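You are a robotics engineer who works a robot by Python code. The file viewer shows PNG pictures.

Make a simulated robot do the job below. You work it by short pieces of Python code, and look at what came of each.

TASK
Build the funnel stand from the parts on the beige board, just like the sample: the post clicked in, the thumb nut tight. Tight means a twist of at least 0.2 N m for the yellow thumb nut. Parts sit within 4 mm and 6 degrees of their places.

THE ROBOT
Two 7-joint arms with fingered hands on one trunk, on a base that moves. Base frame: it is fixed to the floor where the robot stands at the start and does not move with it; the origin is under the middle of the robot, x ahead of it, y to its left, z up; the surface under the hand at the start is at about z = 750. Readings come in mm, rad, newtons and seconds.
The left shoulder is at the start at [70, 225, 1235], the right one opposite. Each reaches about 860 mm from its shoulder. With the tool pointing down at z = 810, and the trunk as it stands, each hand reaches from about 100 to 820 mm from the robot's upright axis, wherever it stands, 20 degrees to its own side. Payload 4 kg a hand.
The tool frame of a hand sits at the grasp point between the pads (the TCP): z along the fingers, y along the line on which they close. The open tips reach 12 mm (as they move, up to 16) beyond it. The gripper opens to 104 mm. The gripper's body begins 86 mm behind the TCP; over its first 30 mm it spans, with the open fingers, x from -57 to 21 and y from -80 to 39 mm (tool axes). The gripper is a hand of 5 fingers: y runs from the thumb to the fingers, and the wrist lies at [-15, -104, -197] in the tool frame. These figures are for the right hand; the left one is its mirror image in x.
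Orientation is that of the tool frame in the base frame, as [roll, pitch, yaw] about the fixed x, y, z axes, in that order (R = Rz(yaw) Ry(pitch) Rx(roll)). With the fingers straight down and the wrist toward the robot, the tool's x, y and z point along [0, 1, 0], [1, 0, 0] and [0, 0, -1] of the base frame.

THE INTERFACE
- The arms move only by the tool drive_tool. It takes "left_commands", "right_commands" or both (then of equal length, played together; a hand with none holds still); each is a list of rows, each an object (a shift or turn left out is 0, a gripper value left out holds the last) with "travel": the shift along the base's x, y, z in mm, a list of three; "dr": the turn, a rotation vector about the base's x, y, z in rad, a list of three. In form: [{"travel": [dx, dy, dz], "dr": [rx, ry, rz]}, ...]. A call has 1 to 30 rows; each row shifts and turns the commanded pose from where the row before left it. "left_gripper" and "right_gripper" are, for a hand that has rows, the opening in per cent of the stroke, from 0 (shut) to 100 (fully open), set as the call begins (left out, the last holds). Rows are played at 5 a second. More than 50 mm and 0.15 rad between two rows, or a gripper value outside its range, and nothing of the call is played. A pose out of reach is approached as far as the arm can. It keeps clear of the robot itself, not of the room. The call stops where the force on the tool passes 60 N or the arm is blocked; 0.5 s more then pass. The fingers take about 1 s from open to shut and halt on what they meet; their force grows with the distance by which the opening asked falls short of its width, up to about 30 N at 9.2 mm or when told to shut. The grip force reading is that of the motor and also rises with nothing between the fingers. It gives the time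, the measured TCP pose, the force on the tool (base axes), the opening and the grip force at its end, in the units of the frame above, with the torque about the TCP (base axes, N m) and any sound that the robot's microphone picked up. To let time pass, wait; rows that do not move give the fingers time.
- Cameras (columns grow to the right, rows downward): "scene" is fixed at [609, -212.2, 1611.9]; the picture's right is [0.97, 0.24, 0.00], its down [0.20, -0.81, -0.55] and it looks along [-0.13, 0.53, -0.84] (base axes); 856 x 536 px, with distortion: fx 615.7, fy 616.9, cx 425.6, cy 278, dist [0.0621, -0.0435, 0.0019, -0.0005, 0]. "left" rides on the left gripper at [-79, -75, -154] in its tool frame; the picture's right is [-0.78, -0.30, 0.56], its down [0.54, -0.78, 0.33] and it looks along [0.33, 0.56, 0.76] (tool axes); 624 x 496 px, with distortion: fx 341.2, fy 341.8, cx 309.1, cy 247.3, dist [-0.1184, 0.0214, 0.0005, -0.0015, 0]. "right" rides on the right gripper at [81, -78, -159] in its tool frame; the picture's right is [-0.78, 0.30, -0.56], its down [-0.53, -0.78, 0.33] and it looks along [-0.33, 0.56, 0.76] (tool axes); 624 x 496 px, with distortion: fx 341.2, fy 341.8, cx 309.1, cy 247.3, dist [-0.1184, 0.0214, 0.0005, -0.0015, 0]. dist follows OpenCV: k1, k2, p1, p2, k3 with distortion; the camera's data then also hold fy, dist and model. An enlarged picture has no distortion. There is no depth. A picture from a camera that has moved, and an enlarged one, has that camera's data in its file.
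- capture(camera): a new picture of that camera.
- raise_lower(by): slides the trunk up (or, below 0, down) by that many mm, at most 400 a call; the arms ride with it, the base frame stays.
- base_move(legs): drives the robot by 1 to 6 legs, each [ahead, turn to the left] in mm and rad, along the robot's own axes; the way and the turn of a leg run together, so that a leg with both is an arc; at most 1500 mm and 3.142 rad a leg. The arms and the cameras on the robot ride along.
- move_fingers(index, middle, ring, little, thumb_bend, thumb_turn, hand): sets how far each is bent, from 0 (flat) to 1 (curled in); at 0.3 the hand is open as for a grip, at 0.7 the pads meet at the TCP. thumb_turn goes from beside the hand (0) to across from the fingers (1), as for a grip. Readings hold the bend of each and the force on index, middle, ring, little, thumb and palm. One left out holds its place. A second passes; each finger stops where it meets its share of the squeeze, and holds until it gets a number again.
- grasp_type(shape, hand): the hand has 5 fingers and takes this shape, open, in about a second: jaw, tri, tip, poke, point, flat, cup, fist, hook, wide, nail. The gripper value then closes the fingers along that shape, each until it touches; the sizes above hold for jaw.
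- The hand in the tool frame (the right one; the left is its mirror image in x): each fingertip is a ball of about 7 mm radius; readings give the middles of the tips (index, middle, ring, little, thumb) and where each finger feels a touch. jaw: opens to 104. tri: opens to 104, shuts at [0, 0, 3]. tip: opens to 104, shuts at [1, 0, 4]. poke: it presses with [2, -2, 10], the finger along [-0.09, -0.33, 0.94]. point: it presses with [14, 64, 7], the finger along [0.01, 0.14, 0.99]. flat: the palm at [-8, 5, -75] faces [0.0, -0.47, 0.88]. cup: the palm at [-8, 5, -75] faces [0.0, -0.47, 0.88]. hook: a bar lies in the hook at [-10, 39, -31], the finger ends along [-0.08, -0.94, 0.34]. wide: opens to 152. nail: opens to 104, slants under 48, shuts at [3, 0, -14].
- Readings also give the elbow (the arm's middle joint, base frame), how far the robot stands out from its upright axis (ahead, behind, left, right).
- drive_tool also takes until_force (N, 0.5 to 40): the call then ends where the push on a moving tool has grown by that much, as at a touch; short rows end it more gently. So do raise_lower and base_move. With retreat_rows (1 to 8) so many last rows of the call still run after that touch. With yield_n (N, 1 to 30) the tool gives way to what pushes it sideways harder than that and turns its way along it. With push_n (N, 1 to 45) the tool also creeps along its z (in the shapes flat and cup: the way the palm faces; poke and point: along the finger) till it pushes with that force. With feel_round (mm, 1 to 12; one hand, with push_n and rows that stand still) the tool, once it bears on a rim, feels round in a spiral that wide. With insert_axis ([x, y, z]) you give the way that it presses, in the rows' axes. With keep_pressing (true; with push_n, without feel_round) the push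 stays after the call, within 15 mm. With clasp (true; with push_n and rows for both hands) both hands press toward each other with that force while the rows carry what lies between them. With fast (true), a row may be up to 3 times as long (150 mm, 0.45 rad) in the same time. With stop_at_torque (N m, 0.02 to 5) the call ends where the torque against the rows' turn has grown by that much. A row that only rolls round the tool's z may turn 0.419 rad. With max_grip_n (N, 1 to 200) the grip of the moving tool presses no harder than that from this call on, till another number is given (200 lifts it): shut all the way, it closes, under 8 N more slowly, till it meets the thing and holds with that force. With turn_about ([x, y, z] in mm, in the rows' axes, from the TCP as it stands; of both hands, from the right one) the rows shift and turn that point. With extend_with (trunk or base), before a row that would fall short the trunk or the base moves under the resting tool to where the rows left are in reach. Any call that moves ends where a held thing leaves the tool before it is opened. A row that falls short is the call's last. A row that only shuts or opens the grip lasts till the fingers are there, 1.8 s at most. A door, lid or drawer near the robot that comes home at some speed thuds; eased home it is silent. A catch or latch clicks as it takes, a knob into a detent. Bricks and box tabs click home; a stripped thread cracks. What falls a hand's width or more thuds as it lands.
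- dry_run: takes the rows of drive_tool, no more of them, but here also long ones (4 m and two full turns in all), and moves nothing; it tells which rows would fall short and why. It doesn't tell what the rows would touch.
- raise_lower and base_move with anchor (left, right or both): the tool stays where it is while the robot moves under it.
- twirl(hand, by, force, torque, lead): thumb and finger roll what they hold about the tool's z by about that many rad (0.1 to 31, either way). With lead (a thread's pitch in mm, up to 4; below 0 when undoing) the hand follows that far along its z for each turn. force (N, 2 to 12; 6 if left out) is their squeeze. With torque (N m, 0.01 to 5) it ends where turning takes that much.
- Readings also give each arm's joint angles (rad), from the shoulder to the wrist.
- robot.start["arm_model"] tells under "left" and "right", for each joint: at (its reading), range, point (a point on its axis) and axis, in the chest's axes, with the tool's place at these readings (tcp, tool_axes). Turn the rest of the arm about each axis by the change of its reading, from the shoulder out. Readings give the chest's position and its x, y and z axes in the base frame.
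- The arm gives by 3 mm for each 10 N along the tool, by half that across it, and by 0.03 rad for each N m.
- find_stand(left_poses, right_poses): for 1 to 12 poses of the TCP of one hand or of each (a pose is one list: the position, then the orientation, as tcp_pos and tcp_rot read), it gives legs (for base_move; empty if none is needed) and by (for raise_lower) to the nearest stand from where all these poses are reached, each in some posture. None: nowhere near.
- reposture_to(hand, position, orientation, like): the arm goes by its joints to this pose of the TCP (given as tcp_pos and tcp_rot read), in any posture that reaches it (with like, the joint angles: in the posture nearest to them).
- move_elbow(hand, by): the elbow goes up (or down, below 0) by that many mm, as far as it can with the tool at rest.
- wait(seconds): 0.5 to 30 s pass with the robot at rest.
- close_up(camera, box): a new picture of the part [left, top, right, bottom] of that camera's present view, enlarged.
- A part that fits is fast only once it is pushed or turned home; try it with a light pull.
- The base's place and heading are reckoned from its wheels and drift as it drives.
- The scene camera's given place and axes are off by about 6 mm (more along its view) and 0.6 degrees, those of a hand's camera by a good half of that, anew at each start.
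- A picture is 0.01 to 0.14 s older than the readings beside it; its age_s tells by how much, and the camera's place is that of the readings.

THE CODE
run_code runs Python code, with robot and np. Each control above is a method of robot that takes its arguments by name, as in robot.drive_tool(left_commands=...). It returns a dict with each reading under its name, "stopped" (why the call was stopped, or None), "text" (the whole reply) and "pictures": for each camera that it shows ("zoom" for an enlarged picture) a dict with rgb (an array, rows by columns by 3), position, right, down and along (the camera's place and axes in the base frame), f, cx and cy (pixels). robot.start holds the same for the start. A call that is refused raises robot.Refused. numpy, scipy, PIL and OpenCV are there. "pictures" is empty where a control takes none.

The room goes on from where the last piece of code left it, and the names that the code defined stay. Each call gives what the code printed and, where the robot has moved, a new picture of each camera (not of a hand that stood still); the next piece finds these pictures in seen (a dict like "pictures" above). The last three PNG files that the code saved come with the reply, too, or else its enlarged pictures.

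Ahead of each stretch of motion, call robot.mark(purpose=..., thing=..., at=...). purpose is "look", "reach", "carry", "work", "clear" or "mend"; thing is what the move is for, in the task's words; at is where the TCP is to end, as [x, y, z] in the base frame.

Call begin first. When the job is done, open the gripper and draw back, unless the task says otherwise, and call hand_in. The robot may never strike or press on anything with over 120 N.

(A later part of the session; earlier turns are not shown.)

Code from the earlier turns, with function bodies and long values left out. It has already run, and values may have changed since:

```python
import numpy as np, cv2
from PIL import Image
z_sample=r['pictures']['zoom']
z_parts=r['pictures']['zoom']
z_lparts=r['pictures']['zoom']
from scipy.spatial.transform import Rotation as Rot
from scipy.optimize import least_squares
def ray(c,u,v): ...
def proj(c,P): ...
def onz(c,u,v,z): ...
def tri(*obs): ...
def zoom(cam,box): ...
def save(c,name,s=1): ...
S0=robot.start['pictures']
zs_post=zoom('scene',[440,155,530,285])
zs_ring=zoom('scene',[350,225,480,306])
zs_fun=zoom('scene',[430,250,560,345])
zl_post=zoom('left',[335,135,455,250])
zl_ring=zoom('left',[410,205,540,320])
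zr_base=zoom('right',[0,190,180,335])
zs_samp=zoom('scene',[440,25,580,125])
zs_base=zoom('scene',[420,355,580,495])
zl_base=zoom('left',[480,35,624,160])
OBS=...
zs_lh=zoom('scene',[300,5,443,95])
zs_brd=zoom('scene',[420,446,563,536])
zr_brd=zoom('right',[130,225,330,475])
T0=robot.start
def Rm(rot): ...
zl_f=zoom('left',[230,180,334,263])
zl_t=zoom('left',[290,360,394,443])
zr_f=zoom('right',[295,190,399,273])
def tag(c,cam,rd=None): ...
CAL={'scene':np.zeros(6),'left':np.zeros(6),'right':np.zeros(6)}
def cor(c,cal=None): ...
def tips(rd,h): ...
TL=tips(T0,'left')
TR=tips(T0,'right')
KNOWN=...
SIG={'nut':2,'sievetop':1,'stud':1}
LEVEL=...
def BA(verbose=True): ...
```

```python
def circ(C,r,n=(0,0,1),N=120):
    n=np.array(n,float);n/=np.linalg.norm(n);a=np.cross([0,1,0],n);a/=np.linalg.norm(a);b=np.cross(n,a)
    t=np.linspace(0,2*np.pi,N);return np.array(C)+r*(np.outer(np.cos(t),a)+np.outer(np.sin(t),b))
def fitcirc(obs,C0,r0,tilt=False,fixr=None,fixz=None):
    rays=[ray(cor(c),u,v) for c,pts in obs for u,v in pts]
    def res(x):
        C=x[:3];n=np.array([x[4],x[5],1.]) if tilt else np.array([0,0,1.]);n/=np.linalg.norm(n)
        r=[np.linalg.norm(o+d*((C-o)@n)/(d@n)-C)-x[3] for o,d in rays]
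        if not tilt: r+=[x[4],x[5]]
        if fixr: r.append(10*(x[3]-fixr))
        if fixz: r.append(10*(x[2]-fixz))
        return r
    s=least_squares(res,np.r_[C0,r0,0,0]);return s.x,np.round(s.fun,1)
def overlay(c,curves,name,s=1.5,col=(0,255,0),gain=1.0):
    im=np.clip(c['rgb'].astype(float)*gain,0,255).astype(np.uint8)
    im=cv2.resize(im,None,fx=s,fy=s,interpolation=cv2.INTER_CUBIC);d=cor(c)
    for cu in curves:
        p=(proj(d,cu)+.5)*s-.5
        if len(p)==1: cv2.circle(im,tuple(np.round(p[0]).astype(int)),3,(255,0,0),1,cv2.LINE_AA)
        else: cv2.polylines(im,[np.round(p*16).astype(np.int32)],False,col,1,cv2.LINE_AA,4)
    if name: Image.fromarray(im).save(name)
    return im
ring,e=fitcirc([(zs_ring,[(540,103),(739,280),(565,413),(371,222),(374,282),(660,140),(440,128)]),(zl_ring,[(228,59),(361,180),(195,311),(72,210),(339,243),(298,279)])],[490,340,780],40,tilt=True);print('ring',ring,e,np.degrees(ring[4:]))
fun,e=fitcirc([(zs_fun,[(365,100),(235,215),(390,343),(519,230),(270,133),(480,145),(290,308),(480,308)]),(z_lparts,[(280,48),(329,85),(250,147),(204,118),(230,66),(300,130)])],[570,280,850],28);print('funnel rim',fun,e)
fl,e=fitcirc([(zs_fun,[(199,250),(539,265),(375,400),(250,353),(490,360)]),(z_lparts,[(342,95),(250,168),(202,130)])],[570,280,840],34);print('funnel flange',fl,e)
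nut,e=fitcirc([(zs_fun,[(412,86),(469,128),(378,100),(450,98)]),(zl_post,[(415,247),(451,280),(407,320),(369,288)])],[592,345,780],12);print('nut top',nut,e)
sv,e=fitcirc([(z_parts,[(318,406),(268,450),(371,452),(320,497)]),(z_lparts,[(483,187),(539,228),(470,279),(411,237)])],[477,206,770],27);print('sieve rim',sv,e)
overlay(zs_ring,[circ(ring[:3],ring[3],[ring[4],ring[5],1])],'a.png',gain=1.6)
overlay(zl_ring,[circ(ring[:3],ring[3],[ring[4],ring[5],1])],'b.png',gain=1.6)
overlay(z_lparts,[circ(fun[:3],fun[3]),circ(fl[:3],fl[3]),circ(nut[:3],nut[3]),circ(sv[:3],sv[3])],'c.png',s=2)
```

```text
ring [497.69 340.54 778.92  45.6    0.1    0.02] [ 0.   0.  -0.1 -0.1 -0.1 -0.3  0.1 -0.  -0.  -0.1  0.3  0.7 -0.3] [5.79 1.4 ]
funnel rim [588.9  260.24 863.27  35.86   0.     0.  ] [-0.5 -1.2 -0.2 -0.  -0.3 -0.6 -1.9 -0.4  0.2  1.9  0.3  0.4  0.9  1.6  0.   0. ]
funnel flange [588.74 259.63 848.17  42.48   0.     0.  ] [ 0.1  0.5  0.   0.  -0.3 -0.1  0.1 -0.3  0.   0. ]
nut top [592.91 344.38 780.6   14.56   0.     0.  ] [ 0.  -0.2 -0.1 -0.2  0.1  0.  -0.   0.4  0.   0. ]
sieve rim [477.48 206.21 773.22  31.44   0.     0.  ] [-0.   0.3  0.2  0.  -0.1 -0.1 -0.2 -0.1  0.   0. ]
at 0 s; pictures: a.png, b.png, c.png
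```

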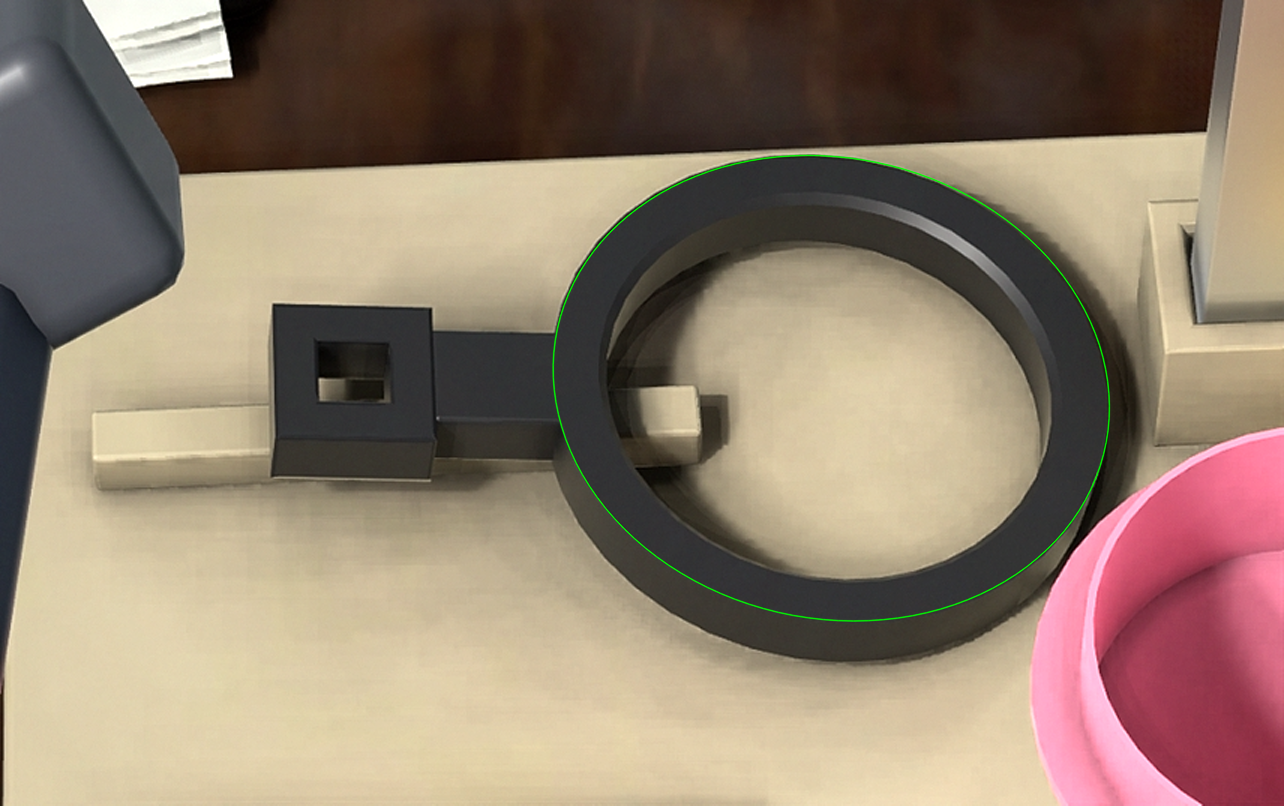

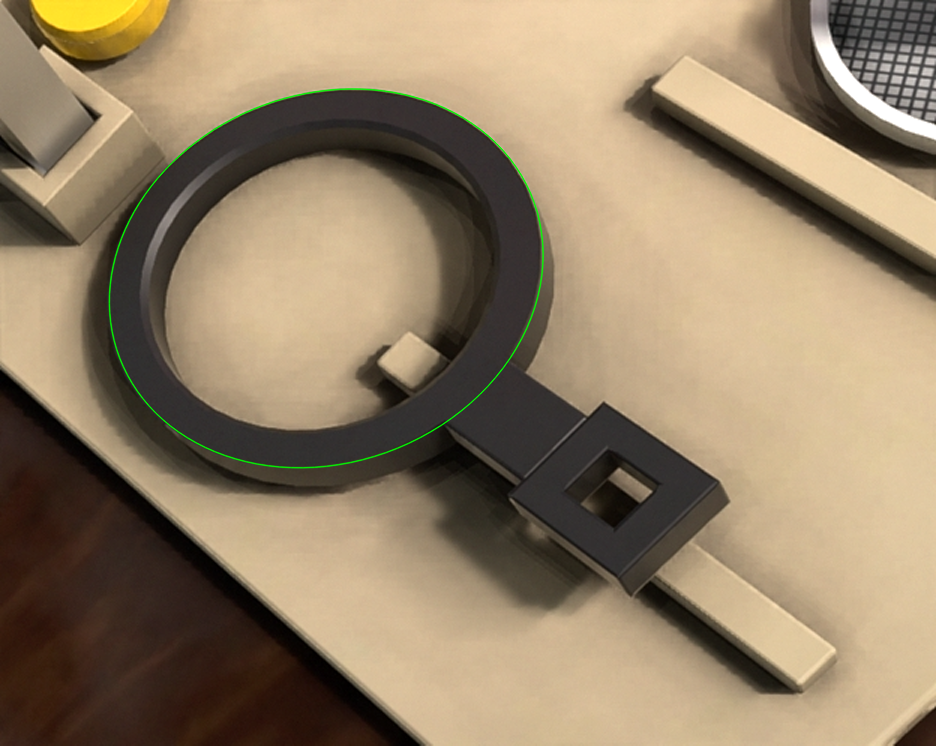

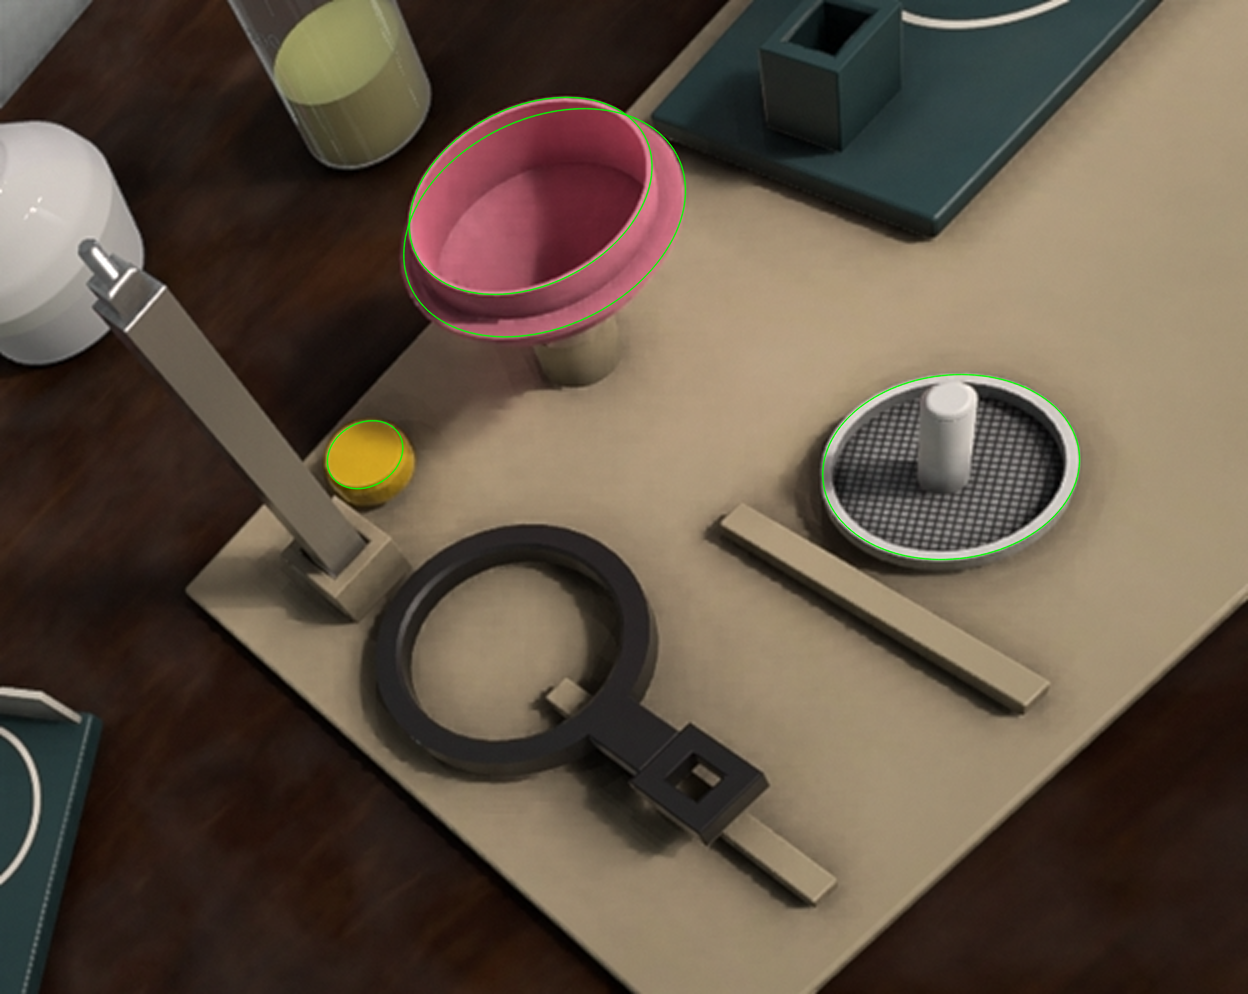

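```python
cs=cor(z_sample)
print('sample base corners z=765',[onz(cs,u,v,765) for u,v in [(265,361),(386,293),(535,421),(411,497)]],'dot',onz(cs,423,412,765))
zl_s=tag(zoom('left',[275,240,379,365]),'left')
AM=T0['arm_model']
def FK(h,q,chest=(0.4,0.2,1233.9)):
    m=AM[h];R=np.eye(3);t=np.zeros(3);pts=[]
    for i in range(7):
        a=np.array(m['axis'][i]);a/=np.linalg.norm(a);p=np.array(m['point'][i])
        pts.append(R@p+t+chest)
        Ri=Rot.from_rotvec(a*(q[i]-m['at'][i])).as_matrix()
        t=R@(p-Ri@p)+t;R=R@Ri
    return R@np.array(m['tcp'])+t+chest,R@np.array(m['tool_axes']).T,np.array(pts)
def Rdown(yaw_deg):
    a=np.radians(yaw_deg);y=np.array([np.cos(a),np.sin(a),0]);z=np.array([0,0,-1.]);return np.c_[np.cross(y,z),y,z]
def IK(h,p,R,q0,chest=(0.4,0.2,1233.9),w=0.02):
    rg=np.array(AM[h]['range']);mid=rg.mean(1);half=(rg[:,1]-rg[:,0])/2
    def res(q):
        P,Q,_=FK(h,q,chest);return np.r_[(P-p)/5,Rot.from_matrix(Q@R.T).as_rotvec()*40,w*10*((q-mid)/half)**3]
    s=least_squares(res,np.clip(q0,rg[:,0]+1e-3,rg[:,1]-1e-3),bounds=(rg[:,0],rg[:,1]))
    P,Q,pts=FK(h,s.x,chest)
    return s.x,np.linalg.norm(P-p),np.minimum(s.x-rg[:,0],rg[:,1]-s.x).min(),pts[3]
q=np.array(T0['left_joint angles'])
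for nm,p,y in [('post',[560,371,950],18),('sock',[611,150,960],18),('mid',[500,250,950],63),('hub',[424,318,785],108),('top',[611,150,990],18),('nut',[593,344,775],18),('nut2',[593,344,775],-30),('fun',[589,260,858],0),('fun2',[636,76,1090],0),('sv',[477,206,810],0)]:
    q,e,m,el=IK('left',np.array(p,float),Rdown(y),q);print(nm,q,round(e,1),round(m,2),el)
def rows_to(p0,R0,p1,R1):
    return {'travel':[float(x) for x in np.array(p1)-p0],'dr':[float(x) for x in Rot.from_matrix(R1@R0.T).as_rotvec()]}
seq=[(T0['left_tcp_pos'],Rm(T0['left_tcp_rot']))]+[(np.array(p,float),Rdown(y)) for p,y in [([560,371,1020],18),([560,371,950],18),([560,371,1020],18),([611,150,1020],18),([611,150,960],18),([600,160,1020],18),([424,318,850],108),([424,318,785],108),([424,318,900],108),([611,150,1020],18)]]
r=robot.dry_run(left_commands=[rows_to(*a,*b) for a,b in zip(seq,seq[1:])]);print(r['text'])
```

```text
sample base corners z=765 [array([450.21, 586.77, 765.  ]), array([518.14, 671.1 , 765.  ]), array([636.72, 577.46, 765.  ]), array([568.23, 493.28, 765.  ])] dot [562.96 567.21 765.  ]
post [ 1.03  1.18 -1.17  1.86  0.79 -1.18  1.09] 0.0 0.66 [ 196.79  522.96 1166.87]
sock [ 1.39  0.61 -1.57  1.7   0.77 -1.41  1.49] 0.0 0.6 [ 348.    397.38 1184.74]
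mid [ 1.64  0.75 -1.93  1.98  1.03 -1.73  2.38] 0.0 0.28 [ 324.68  435.86 1243.68]
hub [ 1.03  0.8  -1.64  1.72  0.96 -1.82  2.92] 0.0 0.08 [ 278.65  447.42 1105.97]
top [ 1.49  0.62 -1.61  1.72  0.85 -1.42  1.49] 0.0 0.59 [ 350.36  399.1  1211.36]
nut [ 0.59  0.81 -0.9   1.46  0.42 -0.97  1.02] 0.0 1.03 [ 213.9   452.33 1041.71]
nut2 [ 0.53  0.78 -0.64  1.24  1.21 -0.82 -0.47] 0.0 1.18 [ 207.88  448.29 1032.78]
fun [ 0.82  0.87 -1.09  1.69  0.62 -1.04  0.87] 0.0 0.82 [ 241.57  466.02 1086.17]
fun2 [ 1.69  0.47 -1.57  1.56  1.09 -1.33  1.15] 0.0 0.67 [ 371.53  356.58 1268.71]
sv [ 0.5   0.88 -1.04  2.01  0.29 -1.17  1.11] 0.0 0.51 [ 186.96  467.62 1042.13]
every row is in reach
left fingertips at the last pose, as now bent (base frame): [[669.0, 162.0, 1017.0], [664.0, 179.0, 1016.0], [660.0, 195.0, 1020.0], [653.0, 209.0, 1039.0], [556.0, 132.0, 1018.0]]
at 0 s; pictures: scene, 020_zoom.png
```

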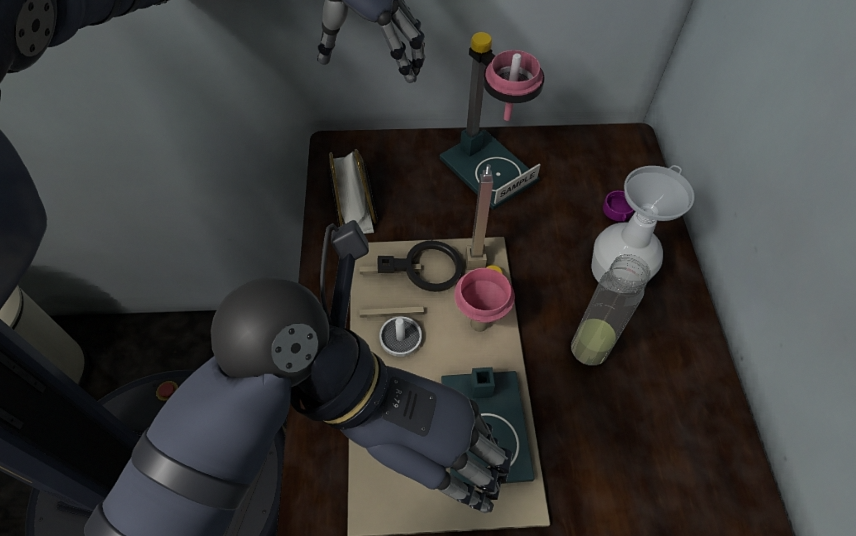

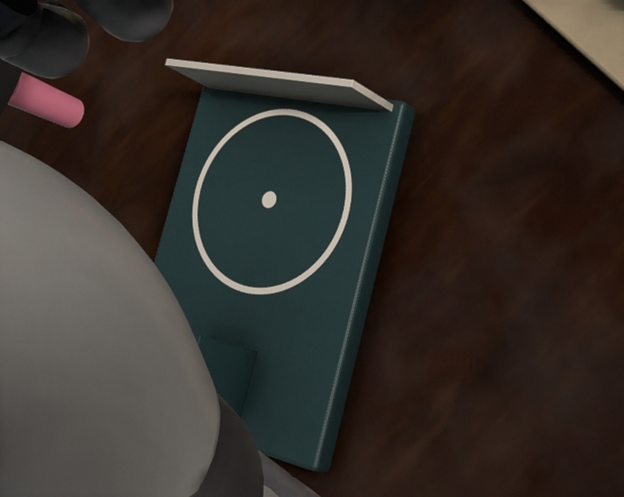

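```python
OBS['sdot']=[(z_sample,423,412),(zl_s,269,199)]
OBS['sBLc']=[(z_sample,411,497),(zl_s,407,103)]
OBS['sTLc']=[(z_sample,265,361),(zl_s,322,471)]
OBS['spout']=[(z_sample,446,262),(zl_s,75,112)]
SIG.update({'spout':2,'sBLc':1,'sTLc':1})
LEVEL.append(['sdot','sBLc','sTLc'])
PT=BA()
def onvert(c,u,v,xy):
    o,d=ray(cor(c),u,v);t=(np.array(xy)-o[:2])@d[:2]/(d[:2]@d[:2]);p=o+t*d;return p,round(float(np.linalg.norm(p[:2]-xy)),1)
sd=PT['sdot'];ax=PT['sTLc']-PT['sBLc'];ax[2]=0;ax/=np.linalg.norm(ax);sp=sd+78*ax
print('\nsample post',sp)
print('nut top',onvert(zs_samp,275,71,sp[:2]));print('sieve pin top',onvert(zs_samp,466,164,sd[:2]));print('rim centre',onvert(zs_samp,458,220,sd[:2]))
print('hub near corner top/bottom',[onvert(zs_samp,u,v,(sp-13*ax+12.6*np.array([-ax[1],ax[0],0]))[:2]) for u,v in ((267,170),(263,202))])
cS=cor(S0['scene']);cL=cor(S0['left'])
print('bottle foot',tri((cS,591,349),(cL,417,117)),'top',tri((cS,630,266),(cL,367,17)))
print('flask funnel',tri((cS,658,191),(cL,284,91)))
print('napkin',[onz(cS,u,v,755) for u,v in ((340,235),(374,232))],tri((cS,331,152),(cL,392,440)))
# right hand: steadying pose
for y in (30,45,60):
    q,e,m,el=IK('right',np.array([622,36,781.]),Rdown(y),np.array(T0['right_joint angles']));print(y,q,e,m,el)
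r=robot.dry_run(right_commands=[rows_to(T0['right_tcp_pos'],Rm(T0['right_tcp_rot']),[622,36,781],Rdown(45))]);print(r['text'])
```

```text
cost 28.600876499376476
scene [ 3.18  1.16 14.79] [-0.34  0.32 -0.21]
left [ -0.05   2.48 -14.85] [ 0.06 -0.16 -0.04]
right [ 2.11 -1.57  9.2 ] [-0.14 -0.03 -0.04]
bTL [551.68 156.62 771.78] [0.0, 0.0, 0.0]
bTR [654.79 190.45 771.53] [0.2, 0.3, 0.5]
bBR [702.25  44.73 771.79] [0.1, 0.6, 0.5]
bBL [600.06  11.31 771.64] [0.1, 0.1]
dot [635.63  76.39 771.85] [0.2, 0.2]
sTL [593.22 159.3  814.75] [0.1, 0.1, 0.2]
sTR [619.41 167.96 814.65] [0.3, 0.3, 0.1]
sBR [628.38 141.53 814.64] [0.2, 0.1, 0.3]
sBL [601.89 133.34 814.67] [0.3, 0.3, 0.1]
rTL [407.35 325.5  790.35] [0.6, 0.6]
rTR [432.04 333.82 786.71] [0.2, 0.2]
rBR [439.63 309.67 787.25] [0.2, 0.2]
rBL [415.12 301.95 789.49] [0.1, 0.1]
hTL [416.21 321.99 788.73] [0.2, 0.2]
hTR [427.8  325.64 787.3 ] [0.3, 0.3]
hBR [431.32 314.15 787.8 ] [0.3, 0.3]
hBL [419.94 310.52 788.96] [0.4, 0.4]
stud [560.08 371.03 989.67] [0.1, 0.1]
pBL [554.62 361.33 965.28] [0.0, 0.0]
pTL [550.29 376.19 965.23] [0.0, 0.0]
kBL [550.02 352.7  789.38] [0.3, 0.3]
kTL [541.09 379.73 789.45] [0.6, 0.6]
kBR [577.87 361.53 789.41] [0.4, 0.4]
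kTR [569.34 388.9  789.45] [0.4, 0.4]
brdTR [597.17 433.98 760.46] [0.1, 0.1]
nut [592.72 344.78 782.58] [1.1, 1.1]
sievetop [476.79 205.92 817.5 ] [0.3, 0.3]
brdBR [730.72  -3.08 760.5 ] [0.1, 0.1]
brdTL [352.97 358.33 760.48] 
brdBL [484.31 -79.41 760.48] 
sdot [562.95 567.47 765.1 ] [0.3, 0.3]
sBLc [567.68 492.73 765.07] [0.6, 0.6]
sTLc [448.81 586.66 765.03] [0.9, 0.9]
spout [562.56 566.45 897.43] [0.3, 0.3]
known scene 0.5; known scene 0.6; known scene 1.3; known left 1.2; known left 0.4; known left 0.6; known left 2.5; known right 0.3; known right 0.6; known right 0.2; known right 2.3; 
sample post [501.75 615.83 765.1 ]
nut top (array([503.01, 615.99, 999.89]), 1.3)
sieve pin top (array([ 563.52,  567.51, 1015.98]), 0.6)
rim centre (array([563.71, 567.52, 997.75]), 0.8)
hub near corner top/bottom [(array([505.78, 598.1 , 980.33]), 1.7), (array([505.51, 598.06, 969.31]), 1.4)]
bottle foot (array([761.46, 264.23, 751.94]), [0.8, 0.8]) top (array([755.67, 262.58, 974.83]), [1.5, 1.5])
flask funnel (array([791.21, 417.22, 949.31]), [0.9, 0.9])
napkin [array([325.01, 374.63, 755.  ]), array([379.28, 394.77, 755.  ])] (array([296.08, 493.39, 840.4 ]), [17.5, 17.5])
30 [ 1.23  0.15 -1.88  1.09 -2.27  0.59 -2.26] 0.0007212739789385433 0.5499645706975756 [ 378.89 -254.95 1119.4 ]
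45 [ 1.26  0.15 -1.93  1.01 -1.85  0.44 -2.82] 0.006377936259372972 0.17809534956436046 [ 381.95 -255.39 1128.12]
60 [ 1.41  0.1  -2.25  1.07 -1.57  0.22 -3.  ] 9.62809716110281 1.0556981955289757e-09 [ 394.   -242.05 1169.33]
every row is in reach
right fingertips at the last pose, as now bent (base frame): [[658.0, 80.0, 779.0], [671.0, 69.0, 778.0], [683.0, 57.0, 782.0], [692.0, 45.0, 801.0], [580.0, -7.0, 780.0]]
at 0 s; pictures: scene
```

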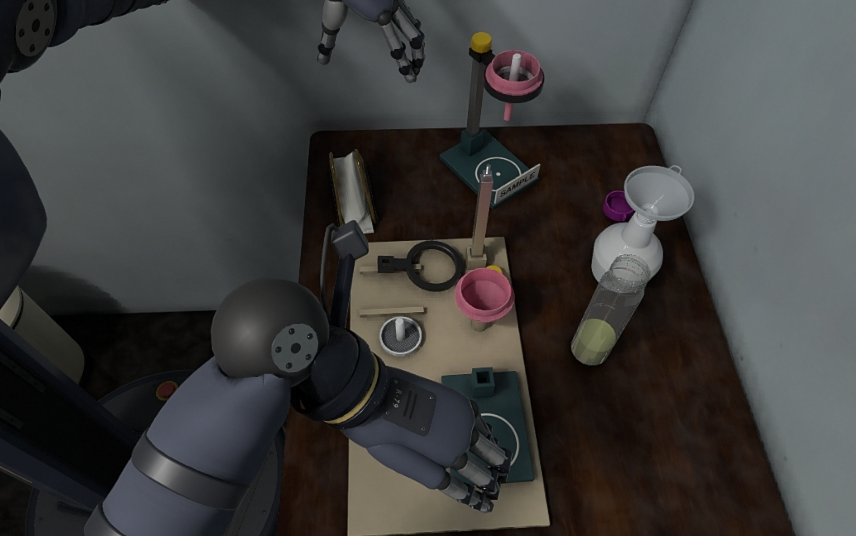

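```python
from scipy.spatial.transform import Slerp
from math import comb
ST=dict(T0)
def upd(r):
    for k,v in r.items():
        if k not in('pictures',): ST[k]=v
    return r
def pose(h): return np.array(ST[h+'_tcp_pos'],float),Rm(ST[h+'_tcp_rot'])
def bez(pts,t):
    n=len(pts)-1;return sum(comb(n,i)*(1-t)**(n-i)*t**i*np.array(p,float) for i,p in enumerate(pts))
def curve(h,ctrl,R1=None,n=None,step=38,astep=.12,rot=(0,1),start=None):
    """eased Bezier from the present pose through the control points; the turn runs over the share rot of the way"""
    p0,R0=start or pose(h);R1=R0 if R1 is None else R1
    pts=[p0]+list(ctrl);ts=np.linspace(0,1,400);C=np.array([bez(pts,t) for t in ts])
    s=np.r_[0,np.cumsum(np.linalg.norm(np.diff(C,axis=0),axis=1))];L=max(s[-1],1e-6)
    rv=Rot.from_matrix(R1@R0.T).as_rotvec()
    def make(n):
        u=np.linspace(0,1,n+1);u=.45*u+.55*(3*u**2-2*u**3)
        P=np.c_[[np.interp(u*L,s,C[:,i]) for i in range(3)]].T
        w=np.clip((u-rot[0])/(rot[1]-rot[0]),0,1)
        return np.diff(P,axis=0),np.outer(np.diff(w),rv)
    if n is None:
        for n in range(1,60):
            d,a=make(n)
            if np.linalg.norm(d,axis=1).max()<=step and np.linalg.norm(a,axis=1).max()<=astep: break
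    d,a=make(n)
    return [{'travel':[float(x) for x in i],'dr':[float(x) for x in j]} for i,j in zip(d,a)]
def yawof(R): return np.degrees(np.arctan2(R[1,1],R[0,1]))
def show(r,hs=('left','right')):
    upd(r);print('t',r.get('t'),'stopped:',r['stopped'])
    known=('left_','right_','t:','trunk','robot x','stands','chest')
    print('\n'.join(l for l in r['text'].split('\n') if not l.startswith(known)))
    for h in hs:
        p,R=pose(h);print(h,p,'yaw',round(yawof(R),1),'z',np.round(R[:,2],3).tolist(),'F',ST[h+'_force'],'T',ST[h+'_ft_torque'],'w',ST[h+'_gripper_width'],'g',ST[h+'_gripper_force'],'ff',ST[h+'_finger forces'])
        print('   tips',ST[h+'_fingertips'],'q',ST[h+'_joint angles'],{k:v for k,v in r.items() if k.startswith(h) and ('touch' in k or 'mean' in k)})
    return r
def still(n): return [{'travel':[0,0,0],'dr':[0,0,0]} for _ in range(n)]
fd=np.array([-0.09,-0.33,0.94]);fd/=np.linalg.norm(fd)
def align(a,b):
    v=np.cross(a,b);return Rot.from_rotvec(v/np.linalg.norm(v)*np.arccos(a@b)).as_matrix()
Rp=Rdown(30);Rp=align(Rp@fd,np.array([0,0,-1.]))@Rp
press=np.array([630,62,771.8]);pR=press-Rp@np.array([2,-2,10.])
print(pR,'wrist',pR+Rp@[-15,-104,-197],'cam',pR+Rp@[81,-78,-159])
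YAW=18.1
Lrows=curve('left',[[500,385,1075],[560.1,371,1045],[560.1,371,1015]],Rdown(YAW),n=11)
Rrows=curve('right',[pR+[-10,-20,130],pR+[0,0,15]],Rp,n=11)
print(robot.dry_run(left_commands=Lrows,right_commands=Rrows)['text'])
robot.mark(purpose='reach',thing='post',at=[560,371,950])
show(robot.grasp_type(shape='tri',hand='left'),['left'])
show(robot.grasp_type(shape='poke',hand='right'),['right'])
r=show(robot.drive_tool(left_commands=Lrows,right_commands=Rrows,left_gripper=48))
print(r['text'])
```

```text
[630.27  58.78 781.68] wrist [504.7  -49.59 931.14] cam [486.23  53.62 912.65]
every row is in reach
left fingertips at the last pose, as now bent (base frame): [[618.0, 383.0, 1012.0], [614.0, 400.0, 1011.0], [609.0, 416.0, 1015.0], [602.0, 430.0, 1034.0], [505.0, 353.0, 1013.0]]
right fingertips at the last pose, as now bent (base frame): [[675.0, 91.0, 815.0], [685.0, 77.0, 813.0], [693.0, 61.0, 815.0], [694.0, 43.0, 831.0], [582.0, 31.0, 777.0]]
t 0.9 stopped: None

left [ 383.2  423.8 1075. ] yaw -0.0 z [0.001, 0.001, -1.0] F [-0.3, 0.6, 0.3] T [0.0, 0.02, 0.0] w 102.1 g 0.0 ff [0.1, 0.1, 0.1, 0.1, 0.0, 0.0]
   tips [[-8.4, 56.9, 3.4], [8.9, 59.0, 4.3], [24.8, -7.1, -49.5], [38.2, -8.1, -56.3], [-0.3, -58.8, 1.3]] q [-0.307, 1.075, 0.787, 2.288, 1.215, -1.59, 0.332] {}
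t 2.5 stopped: None

right [ 575.7  -31.7 1046.9] yaw -0.0 z [-0.001, -0.002, -1.0] F [-0.6, 0.0, 0.6] T [0.01, 0.02, 0.01] w 0.1 g 0.1 ff [0.1, 0.1, 0.1, 0.0, 0.0, 0.0]
   tips [[2.2, 6.9, 5.7], [-9.0, -3.0, -43.9], [-25.1, -7.2, -51.9], [-39.2, -8.8, -54.5], [11.8, 0.5, -36.8]] q [1.257, 0.361, -1.152, 1.761, -2.438, 1.686, -1.993] {}
t 5.2 stopped: None
left joints allow a turn about the tool's z of: [0.349, -1.571]
right joints allow a turn about the tool's z of: [0.0, -0.349]
left [ 561.2  368.8 1015.5] yaw 17.9 z [-0.003, 0.001, -1.0] F [-0.8, -0.3, 0.0] T [-0.01, -0.01, 0.01] w 49.8 g 0.0 ff [0.0, 0.0, 0.0, 0.0, 0.1, 0.0]
   tips [[-9.3, 31.8, 4.8], [8.8, 32.2, 4.2], [24.9, -7.5, -55.8], [35.3, -8.5, -62.5], [0.6, -33.0, 2.9]] q [-0.791, 2.18, 0.456, 1.888, 1.133, -0.784, 1.386] {}
right [631.8  57.  797.3] yaw 29.1 z [0.237, 0.241, -0.941] F [-0.1, 1.7, 0.3] T [0.0, 0.01, -0.04] w 0.1 g 0.1 ff [0.0, 0.0, 0.1, 0.0, 0.1, 0.0]
   tips [[2.0, 0.0, 2.8], [-9.6, -4.0, -46.5], [-25.1, -7.0, -55.4], [-36.8, -8.2, -62.3], [6.2, -3.1, -40.6]] q [0.796, 0.23, -1.234, 1.21, -2.857, 0.511, -2.372] {}
t: 5.2
left_tcp_pos: [561.2, 368.8, 1015.5]
left_tcp_rot: [-3.139, -0.002, 1.884]
left_force: [-0.8, -0.3, 0.0]
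left_ft_torque: [-0.01, -0.01, 0.01]
left_gripper_width: 49.8
left_gripper_force: 0.0
left_shape: tri
left_bend: [0.51, 0.51, 0.95, 0.96, 0.51, 1.0]
left_finger forces: [0.0, 0.0, 0.0, 0.0, 0.1, 0.0]
left_fingertips: [[-9.3, 31.8, 4.8], [8.8, 32.2, 4.2], [24.9, -7.5, -55.8], [35.3, -8.5, -62.5], [0.6, -33.0, 2.9]]
left_joint angles: [-0.791, 2.18, 0.456, 1.888, 1.133, -0.784, 1.386]
left_elbow: [224.4, 490.3, 1357.0]
right_tcp_pos: [631.8, 57.0, 797.3]
right_tcp_rot: [2.809, -0.09, 2.11]
right_force: [-0.1, 1.7, 0.3]
right_ft_torque: [0.0, 0.01, -0.04]
right_gripper_width: 0.1
right_gripper_force: 0.1
right_shape: poke
right_bend: [0.71, 0.93, 0.95, 0.96, 1.0, 1.0]
right_finger forces: [0.0, 0.0, 0.1, 0.0, 0.1, 0.0]
right_fingertips: [[2.0, 0.0, 2.8], [-9.6, -4.0, -46.5], [-25.1, -7.0, -55.4], [-36.8, -8.2, -62.3], [6.2, -3.1, -40.6]]
right_joint angles: [0.796, 0.23, -1.234, 1.21, -2.857, 0.511, -2.372]
right_elbow: [307.7, -282.7, 1012.7]
left joints allow a turn about the tool's z of: [0.349, -1.571]
right joints allow a turn about the tool's z of: [0.0, -0.349]
trunk travel left (down, up): [-730.0, 210.0]
robot x, y, heading: [-0.3, 0.9, -0.005]
stands out: [671.0, 270.0, 572.0, 359.0]
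chest position: [0.5, 0.4, 1233.9]
chest axes: [[1.0, 0.0, -0.0002], [0.0, 1.0, -0.0003], [0.0002, 0.0003, 1.0]]
at 5 s; pictures: scene, right, left
```

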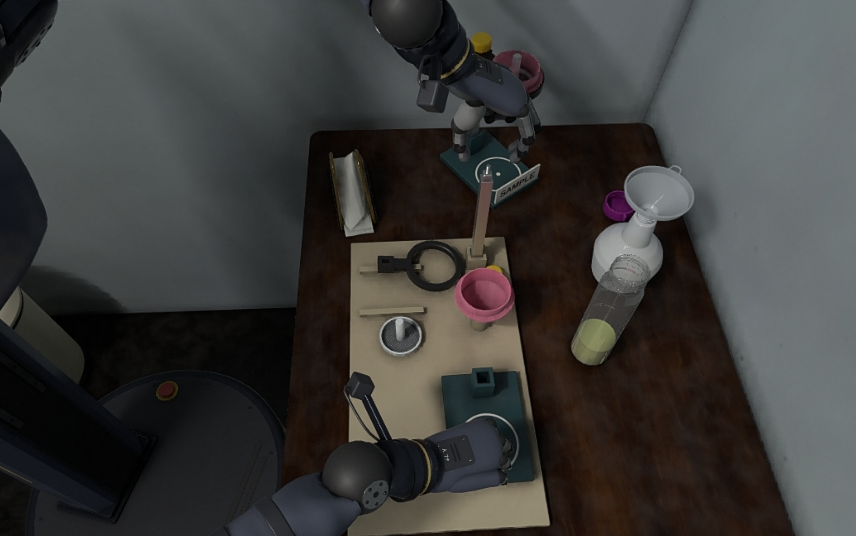

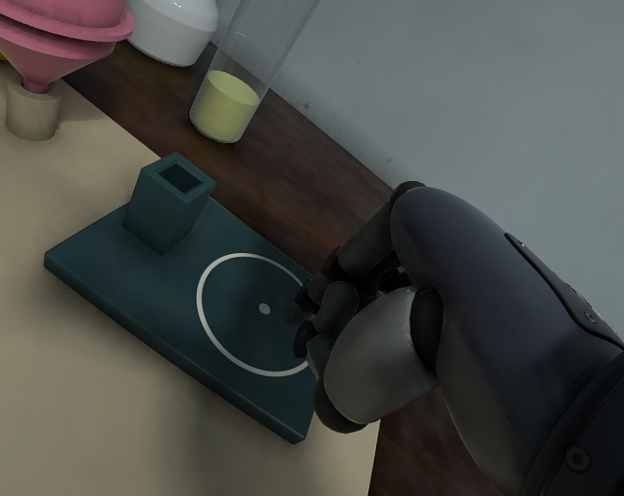

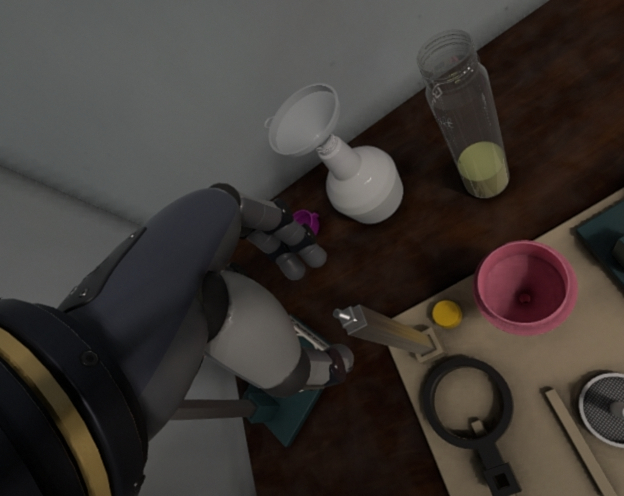

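```python
S1={k:tag(v,k) for k,v in seen.items()};T1=dict(ST)
l1_post=tag(zoom('left',[325,283,465,394]),'left')
r1_base=tag(zoom('right',[110,140,240,260]),'right')
s1_post=tag(zoom('scene',[420,110,563,200]),'scene')
for c in (l1_post,S1['left'],r1_base,S1['right']): print(c['position'],c['along'])
print(proj(cor(l1_post),[PT[k] for k in('stud','pBL','pTL','kBL','kTL','kBR','kTR','brdTR')]))
print(proj(cor(r1_base),[PT[k] for k in('sTL','sTR','sBR','sBL')]))
print(proj(cor(s1_post),tips(T1,'left')))
```

```text
[ 514.7  272.7 1169.5] [ 0.42  0.49 -0.76]
[ 514.7  272.7 1169.5] [ 0.42  0.49 -0.76]
[486.7  53.5 928.1] [ 0.81  0.15 -0.57]
[486.7  53.5 928.1] [ 0.81  0.15 -0.57]
[[ 46.63 130.09]
 [177.28 181.13]
 [ 98.   221.64]
 [514.09 305.  ]
 [413.02 353.2 ]
 [456.49 197.85]
 [359.63 245.3 ]
 [232.65 183.92]]
[[176.05 123.9 ]
 [318.45  60.07]
 [489.93 190.07]
 [369.94 268.87]]
[[571.78 295.62]
 [561.37 232.74]
 [397.44 -21.97]
 [389.26 -81.43]
 [269.88 270.16]]
at 5 s; pictures: 030_zoom.png, 031_zoom.png, 032_zoom.png
```

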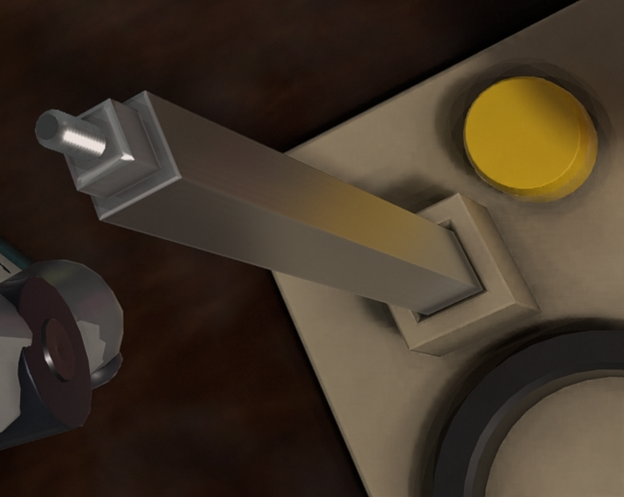

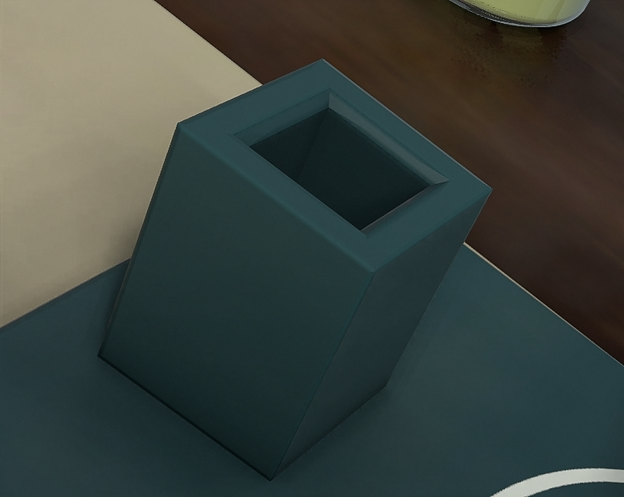

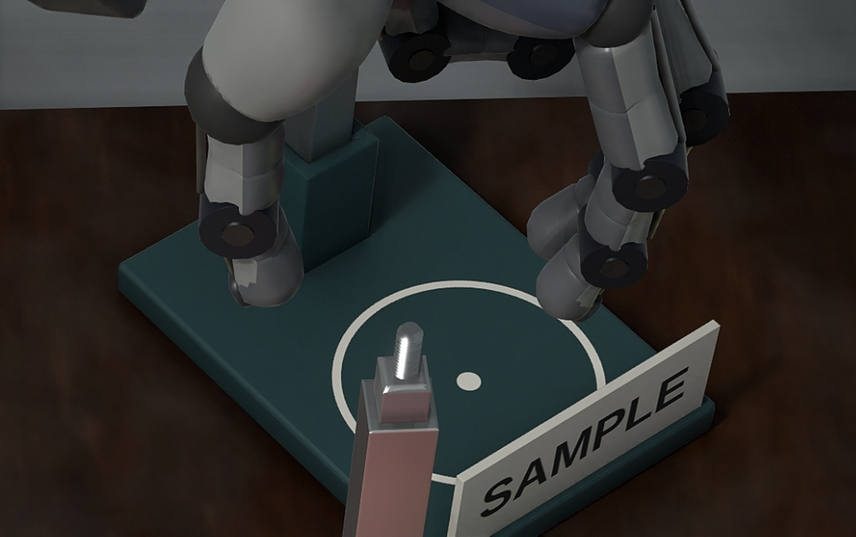

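```python
OBS['stud']=[(s1_post,410,331),(zl_post,112,60),(l1_post,48,127)]
OBS['pBL']=[(s1_post,370,432),(zl_post,196,103),(l1_post,179,178)]
OBS['pTL']=[(s1_post,361,380),(zl_post,154,151),(l1_post,100,220)]
OBS['pBR']=[(s1_post,438,429),(l1_post,147,91)]
LEVEL[4].append('pBR')
OBS['kBR'].append((l1_post,460,192));OBS['kTL'].append((l1_post,411,350))
for k,uv in zip(('sTL','sTR','sBR','sBL'),((178,124),(323,59),(492,190),(373,271))): OBS[k].append((r1_base,*uv))
OBS['dot'].append((S1['right'],264.5,309));OBS['sdot'].append((s1_post,468.5,381.5))
tl=tips(T1,'left');KNOWN+=[(s1_post,568,288,tl[0],1.),(s1_post,558,228,tl[1],1.),(s1_post,268,272,tl[4],1.)]
PT=BA()
nut,e=fitcirc([(zs_fun,[(412,86),(469,128),(378,100),(450,98)]),(zl_post,[(415,247),(451,280),(407,320),(369,288)]),(l1_post,[(525,76),(581,133),(522,189),(465,133)])],[592,345,780],12);print('\nnut top',nut,e)
post=(PT['pTL']+PT['pBR'])/2;sock=np.mean([PT[k] for k in('sTL','sTR','sBR','sBL')],0)
d1=PT['pBR']-PT['pBL'];d2=PT['pTL']-PT['pBL']
print('post',post,np.linalg.norm(d1),np.linalg.norm(d2),np.degrees(np.arctan2(d1[1],d1[0])),np.degrees(np.arctan2(d2[1],d2[0]))-90,'sock',sock)
```

```text
cost 34.33518257631529
scene [ 1.85  1.53 14.59] [-0.35  0.46 -0.24]
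left [ -0.27   2.54 -14.47] [ 0.11 -0.17 -0.03]
right [ 1.86 -1.12  9.79] [-0.07  0.02  0.06]
bTL [552.54 156.56 771.3 ] [0.0, 0.0, 0.0]
bTR [655.76 190.38 771.07] [0.2, 0.3, 0.5]
bBR [703.14  44.52 771.34] [0.1, 0.6, 0.5]
bBL [600.79  11.19 771.21] [0.0, 0.0]
dot [636.53  76.27 771.44] [0.2, 0.3, 0.2]
sTL [594.   159.25 814.26] [0.1, 0.1, 0.3, 0.2]
sTR [620.32 167.89 814.22] [0.3, 0.4, 0.1, 0.3]
sBR [629.21 141.45 814.16] [0.3, 0.1, 0.3, 0.1]
sBL [602.68 133.22 814.15] [0.4, 0.3, 0.2, 0.1]
rTL [408.15 325.75 789.34] [0.7, 0.7]
rTR [432.88 334.08 785.73] [0.3, 0.3]
rBR [440.47 309.88 786.31] [0.2, 0.2]
rBL [415.92 302.16 788.51] [0.0, 0.0]
hTL [417.03 322.23 787.73] [0.1, 0.1]
hTR [428.63 325.89 786.32] [0.2, 0.2]
hBR [432.15 314.37 786.84] [0.3, 0.3]
hBL [420.76 310.74 787.98] [0.3, 0.3]
stud [561.   371.27 989.02] [0.1, 0.1, 0.2]
pBL [555.71 361.57 964.66] [0.2, 0.1, 0.2]
pTL [550.97 376.43 964.71] [0.0, 0.1, 0.1]
kBL [551.02 352.94 788.6 ] [0.3, 0.3]
kTL [542.26 380.33 788.66] [0.3, 0.8, 0.5]
kBR [579.21 361.48 788.63] [0.6, 0.6, 0.7]
kTR [570.39 389.19 788.67] [0.4, 0.4]
brdTR [598.31 434.32 759.71] [0.2, 0.2]
nut [593.76 344.98 781.89] [1.1, 1.1]
sievetop [477.56 205.94 816.77] [0.3, 0.3]
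brdBR [731.7   -3.31 759.77] [0.1, 0.1]
brdTL [353.63 358.65 759.74] 
brdBL [485.03 -79.36 759.74] 
sdot [564.18 568.1  764.03] [0.2, 0.4, 0.3]
sBLc [568.89 493.32 764.01] [0.6, 0.6]
sTLc [449.86 587.41 763.96] [0.9, 0.9]
spout [563.53 566.95 896.87] [0.2, 0.2]
pBR [570.7  365.76 964.71] [0.2, 0.2]
known scene 1.1; known scene 0.6; known scene 1.5; known left 1.5; known left 0.6; known left 0.4; known left 2.1; known right 0.3; known right 0.8; known right 0.4; known right 2.2; known scene 1.3; known scene 0.7; known scene 0.8; 
nut top [593.97 344.4  780.08  14.67   0.     0.  ] [ 0.2 -0.4  0.1 -0.3 -0.2 -0.   0.1  0.3  0.7 -0.1 -0.2 -0.1  0.   0. ]
post [560.83 371.1  964.71] 15.563609222207592 15.606598354381873 15.617651032666013 17.699586215295838 sock [611.55 150.45 814.2 ]
at 5 s; pictures: none, as the robot has not moved
```

```python
r=robot.capture(camera='left');print([k for k in r.keys()]);print(r['text'][:600])
Lrows=curve('left',[[560.6,370.4,1000],[560.6,370.4,950]],Rdown(17.5),n=4)
Rrows=curve('right',[pR+[0,0,3]],Rp,n=4)
r=show(robot.drive_tool(left_commands=Lrows,right_commands=Rrows,left_gripper=36))
```

```text
['stopped', 'text', 'taken', 'pictures']
taken
t 6.5 stopped: None
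left joints allow a turn about the tool's z of: [0.524, -1.222]
right joints allow a turn about the tool's z of: [0.0, -0.349]
left [560.3 373.8 947.8] yaw 17.7 z [0.002, -0.001, -1.0] F [0.0, -0.4, 0.3] T [0.01, 0.0, 0.01] w 35.9 g 0.0 ff [0.0, 0.0, 0.1, 0.1, 0.0, 0.0]
   tips [[-8.9, 26.0, 3.8], [7.9, 26.0, 3.6], [24.9, -7.5, -55.8], [36.9, -8.7, -62.5], [-0.9, -27.1, 3.2]] q [-0.988, 2.18, 0.475, 1.85, 0.909, -0.703, 1.56] {}
right [629.1  58.7 784.8] yaw 28.9 z [0.246, 0.242, -0.939] F [0.7, 0.8, -0.2] T [0.0, 0.01, 0.01] w 0.1 g 0.1 ff [0.0, 0.0, 0.0, 0.1, 0.0, 0.1]
   tips [[2.0, 0.0, 2.8], [-9.6, -4.0, -46.5], [-25.1, -7.0, -55.4], [-36.8, -8.2, -62.3], [6.2, -3.1, -40.6]] q [0.693, 0.18, -1.08, 1.171, -2.866, 0.499, -2.541] {}
at 6 s; pictures: scene, right, left
```

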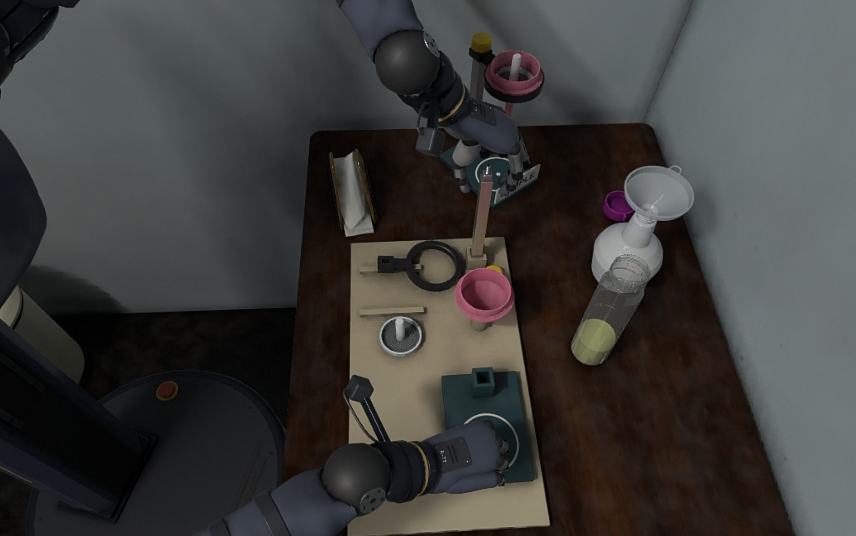

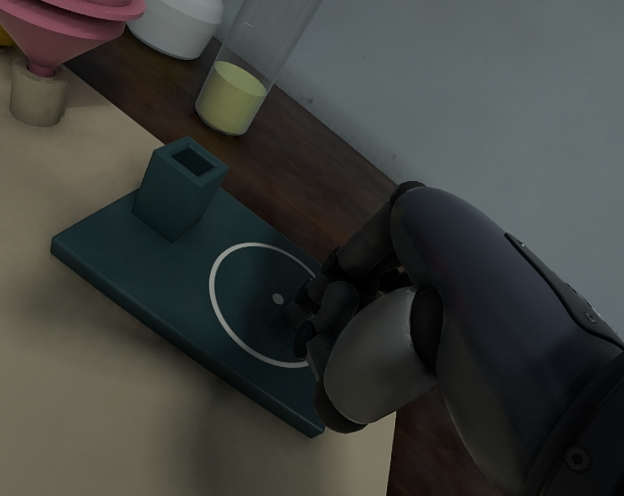

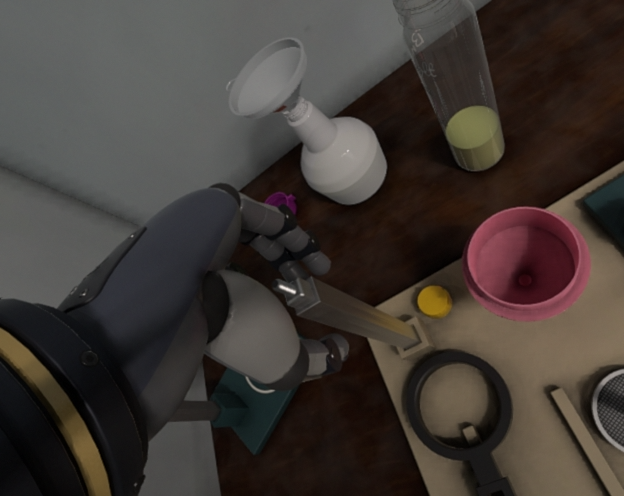

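```python
robot.mark(purpose='work',thing='base plate (hold it down)',at=[629,59,782])
r=show(robot.drive_tool(right_commands=still(4),push_n=12,keep_pressing=True))
print(tips(ST,'right')[0])
s2=tag(zoom('scene',[420,130,563,220]),'scene');l2=tag(zoom('left',[255,235,385,385]),'left')
p,R=pose('left');print('post in tool',R.T@(post-p))
```

```text
t 7.8 stopped: None
right joints allow a turn about the tool's z of: [0.0, -0.349]
left [559.4 373.9 949. ] yaw 17.7 z [0.003, -0.001, -1.0] F [-0.5, 0.2, 0.0] T [0.02, -0.02, -0.01] w 36.6 g 0.1 ff [0.0, 0.0, 0.1, 0.0, 0.0, 0.1]
   tips [[-8.9, 26.0, 3.8], [7.9, 26.0, 3.6], [24.9, -7.5, -55.8], [35.8, -7.7, -62.0], [-0.9, -27.1, 3.2]] q [-0.99, 2.18, 0.475, 1.85, 0.909, -0.703, 1.56] {'left_mean force': [-0.01, 0.01, 0.08]}
right [629.2  59.2 780.8] yaw 28.9 z [0.252, 0.253, -0.934] F [-1.3, -1.9, 11.7] T [0.05, -0.03, 0.0] w 0.1 g 0.1 ff [11.0, 0.0, 0.0, 0.0, 0.0, 0.1]
   tips [[2.0, 0.0, 2.8], [-9.6, -4.0, -46.5], [-25.1, -7.0, -55.4], [-36.8, -8.2, -62.3], [6.2, -3.1, -40.6]] q [0.688, 0.169, -1.08, 1.143, -2.878, 0.466, -2.538] {'right_mean force': [-0.12, -1.06, 7.13], 'right_touch': [[0.9, 1.3, 10.5], None, None, None, None]}
[628.88  61.62 778.37]
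post in tool [ -3.14   0.56 -15.7 ]
at 8 s; pictures: scene, right, 037_zoom.png, 038_zoom.png
```

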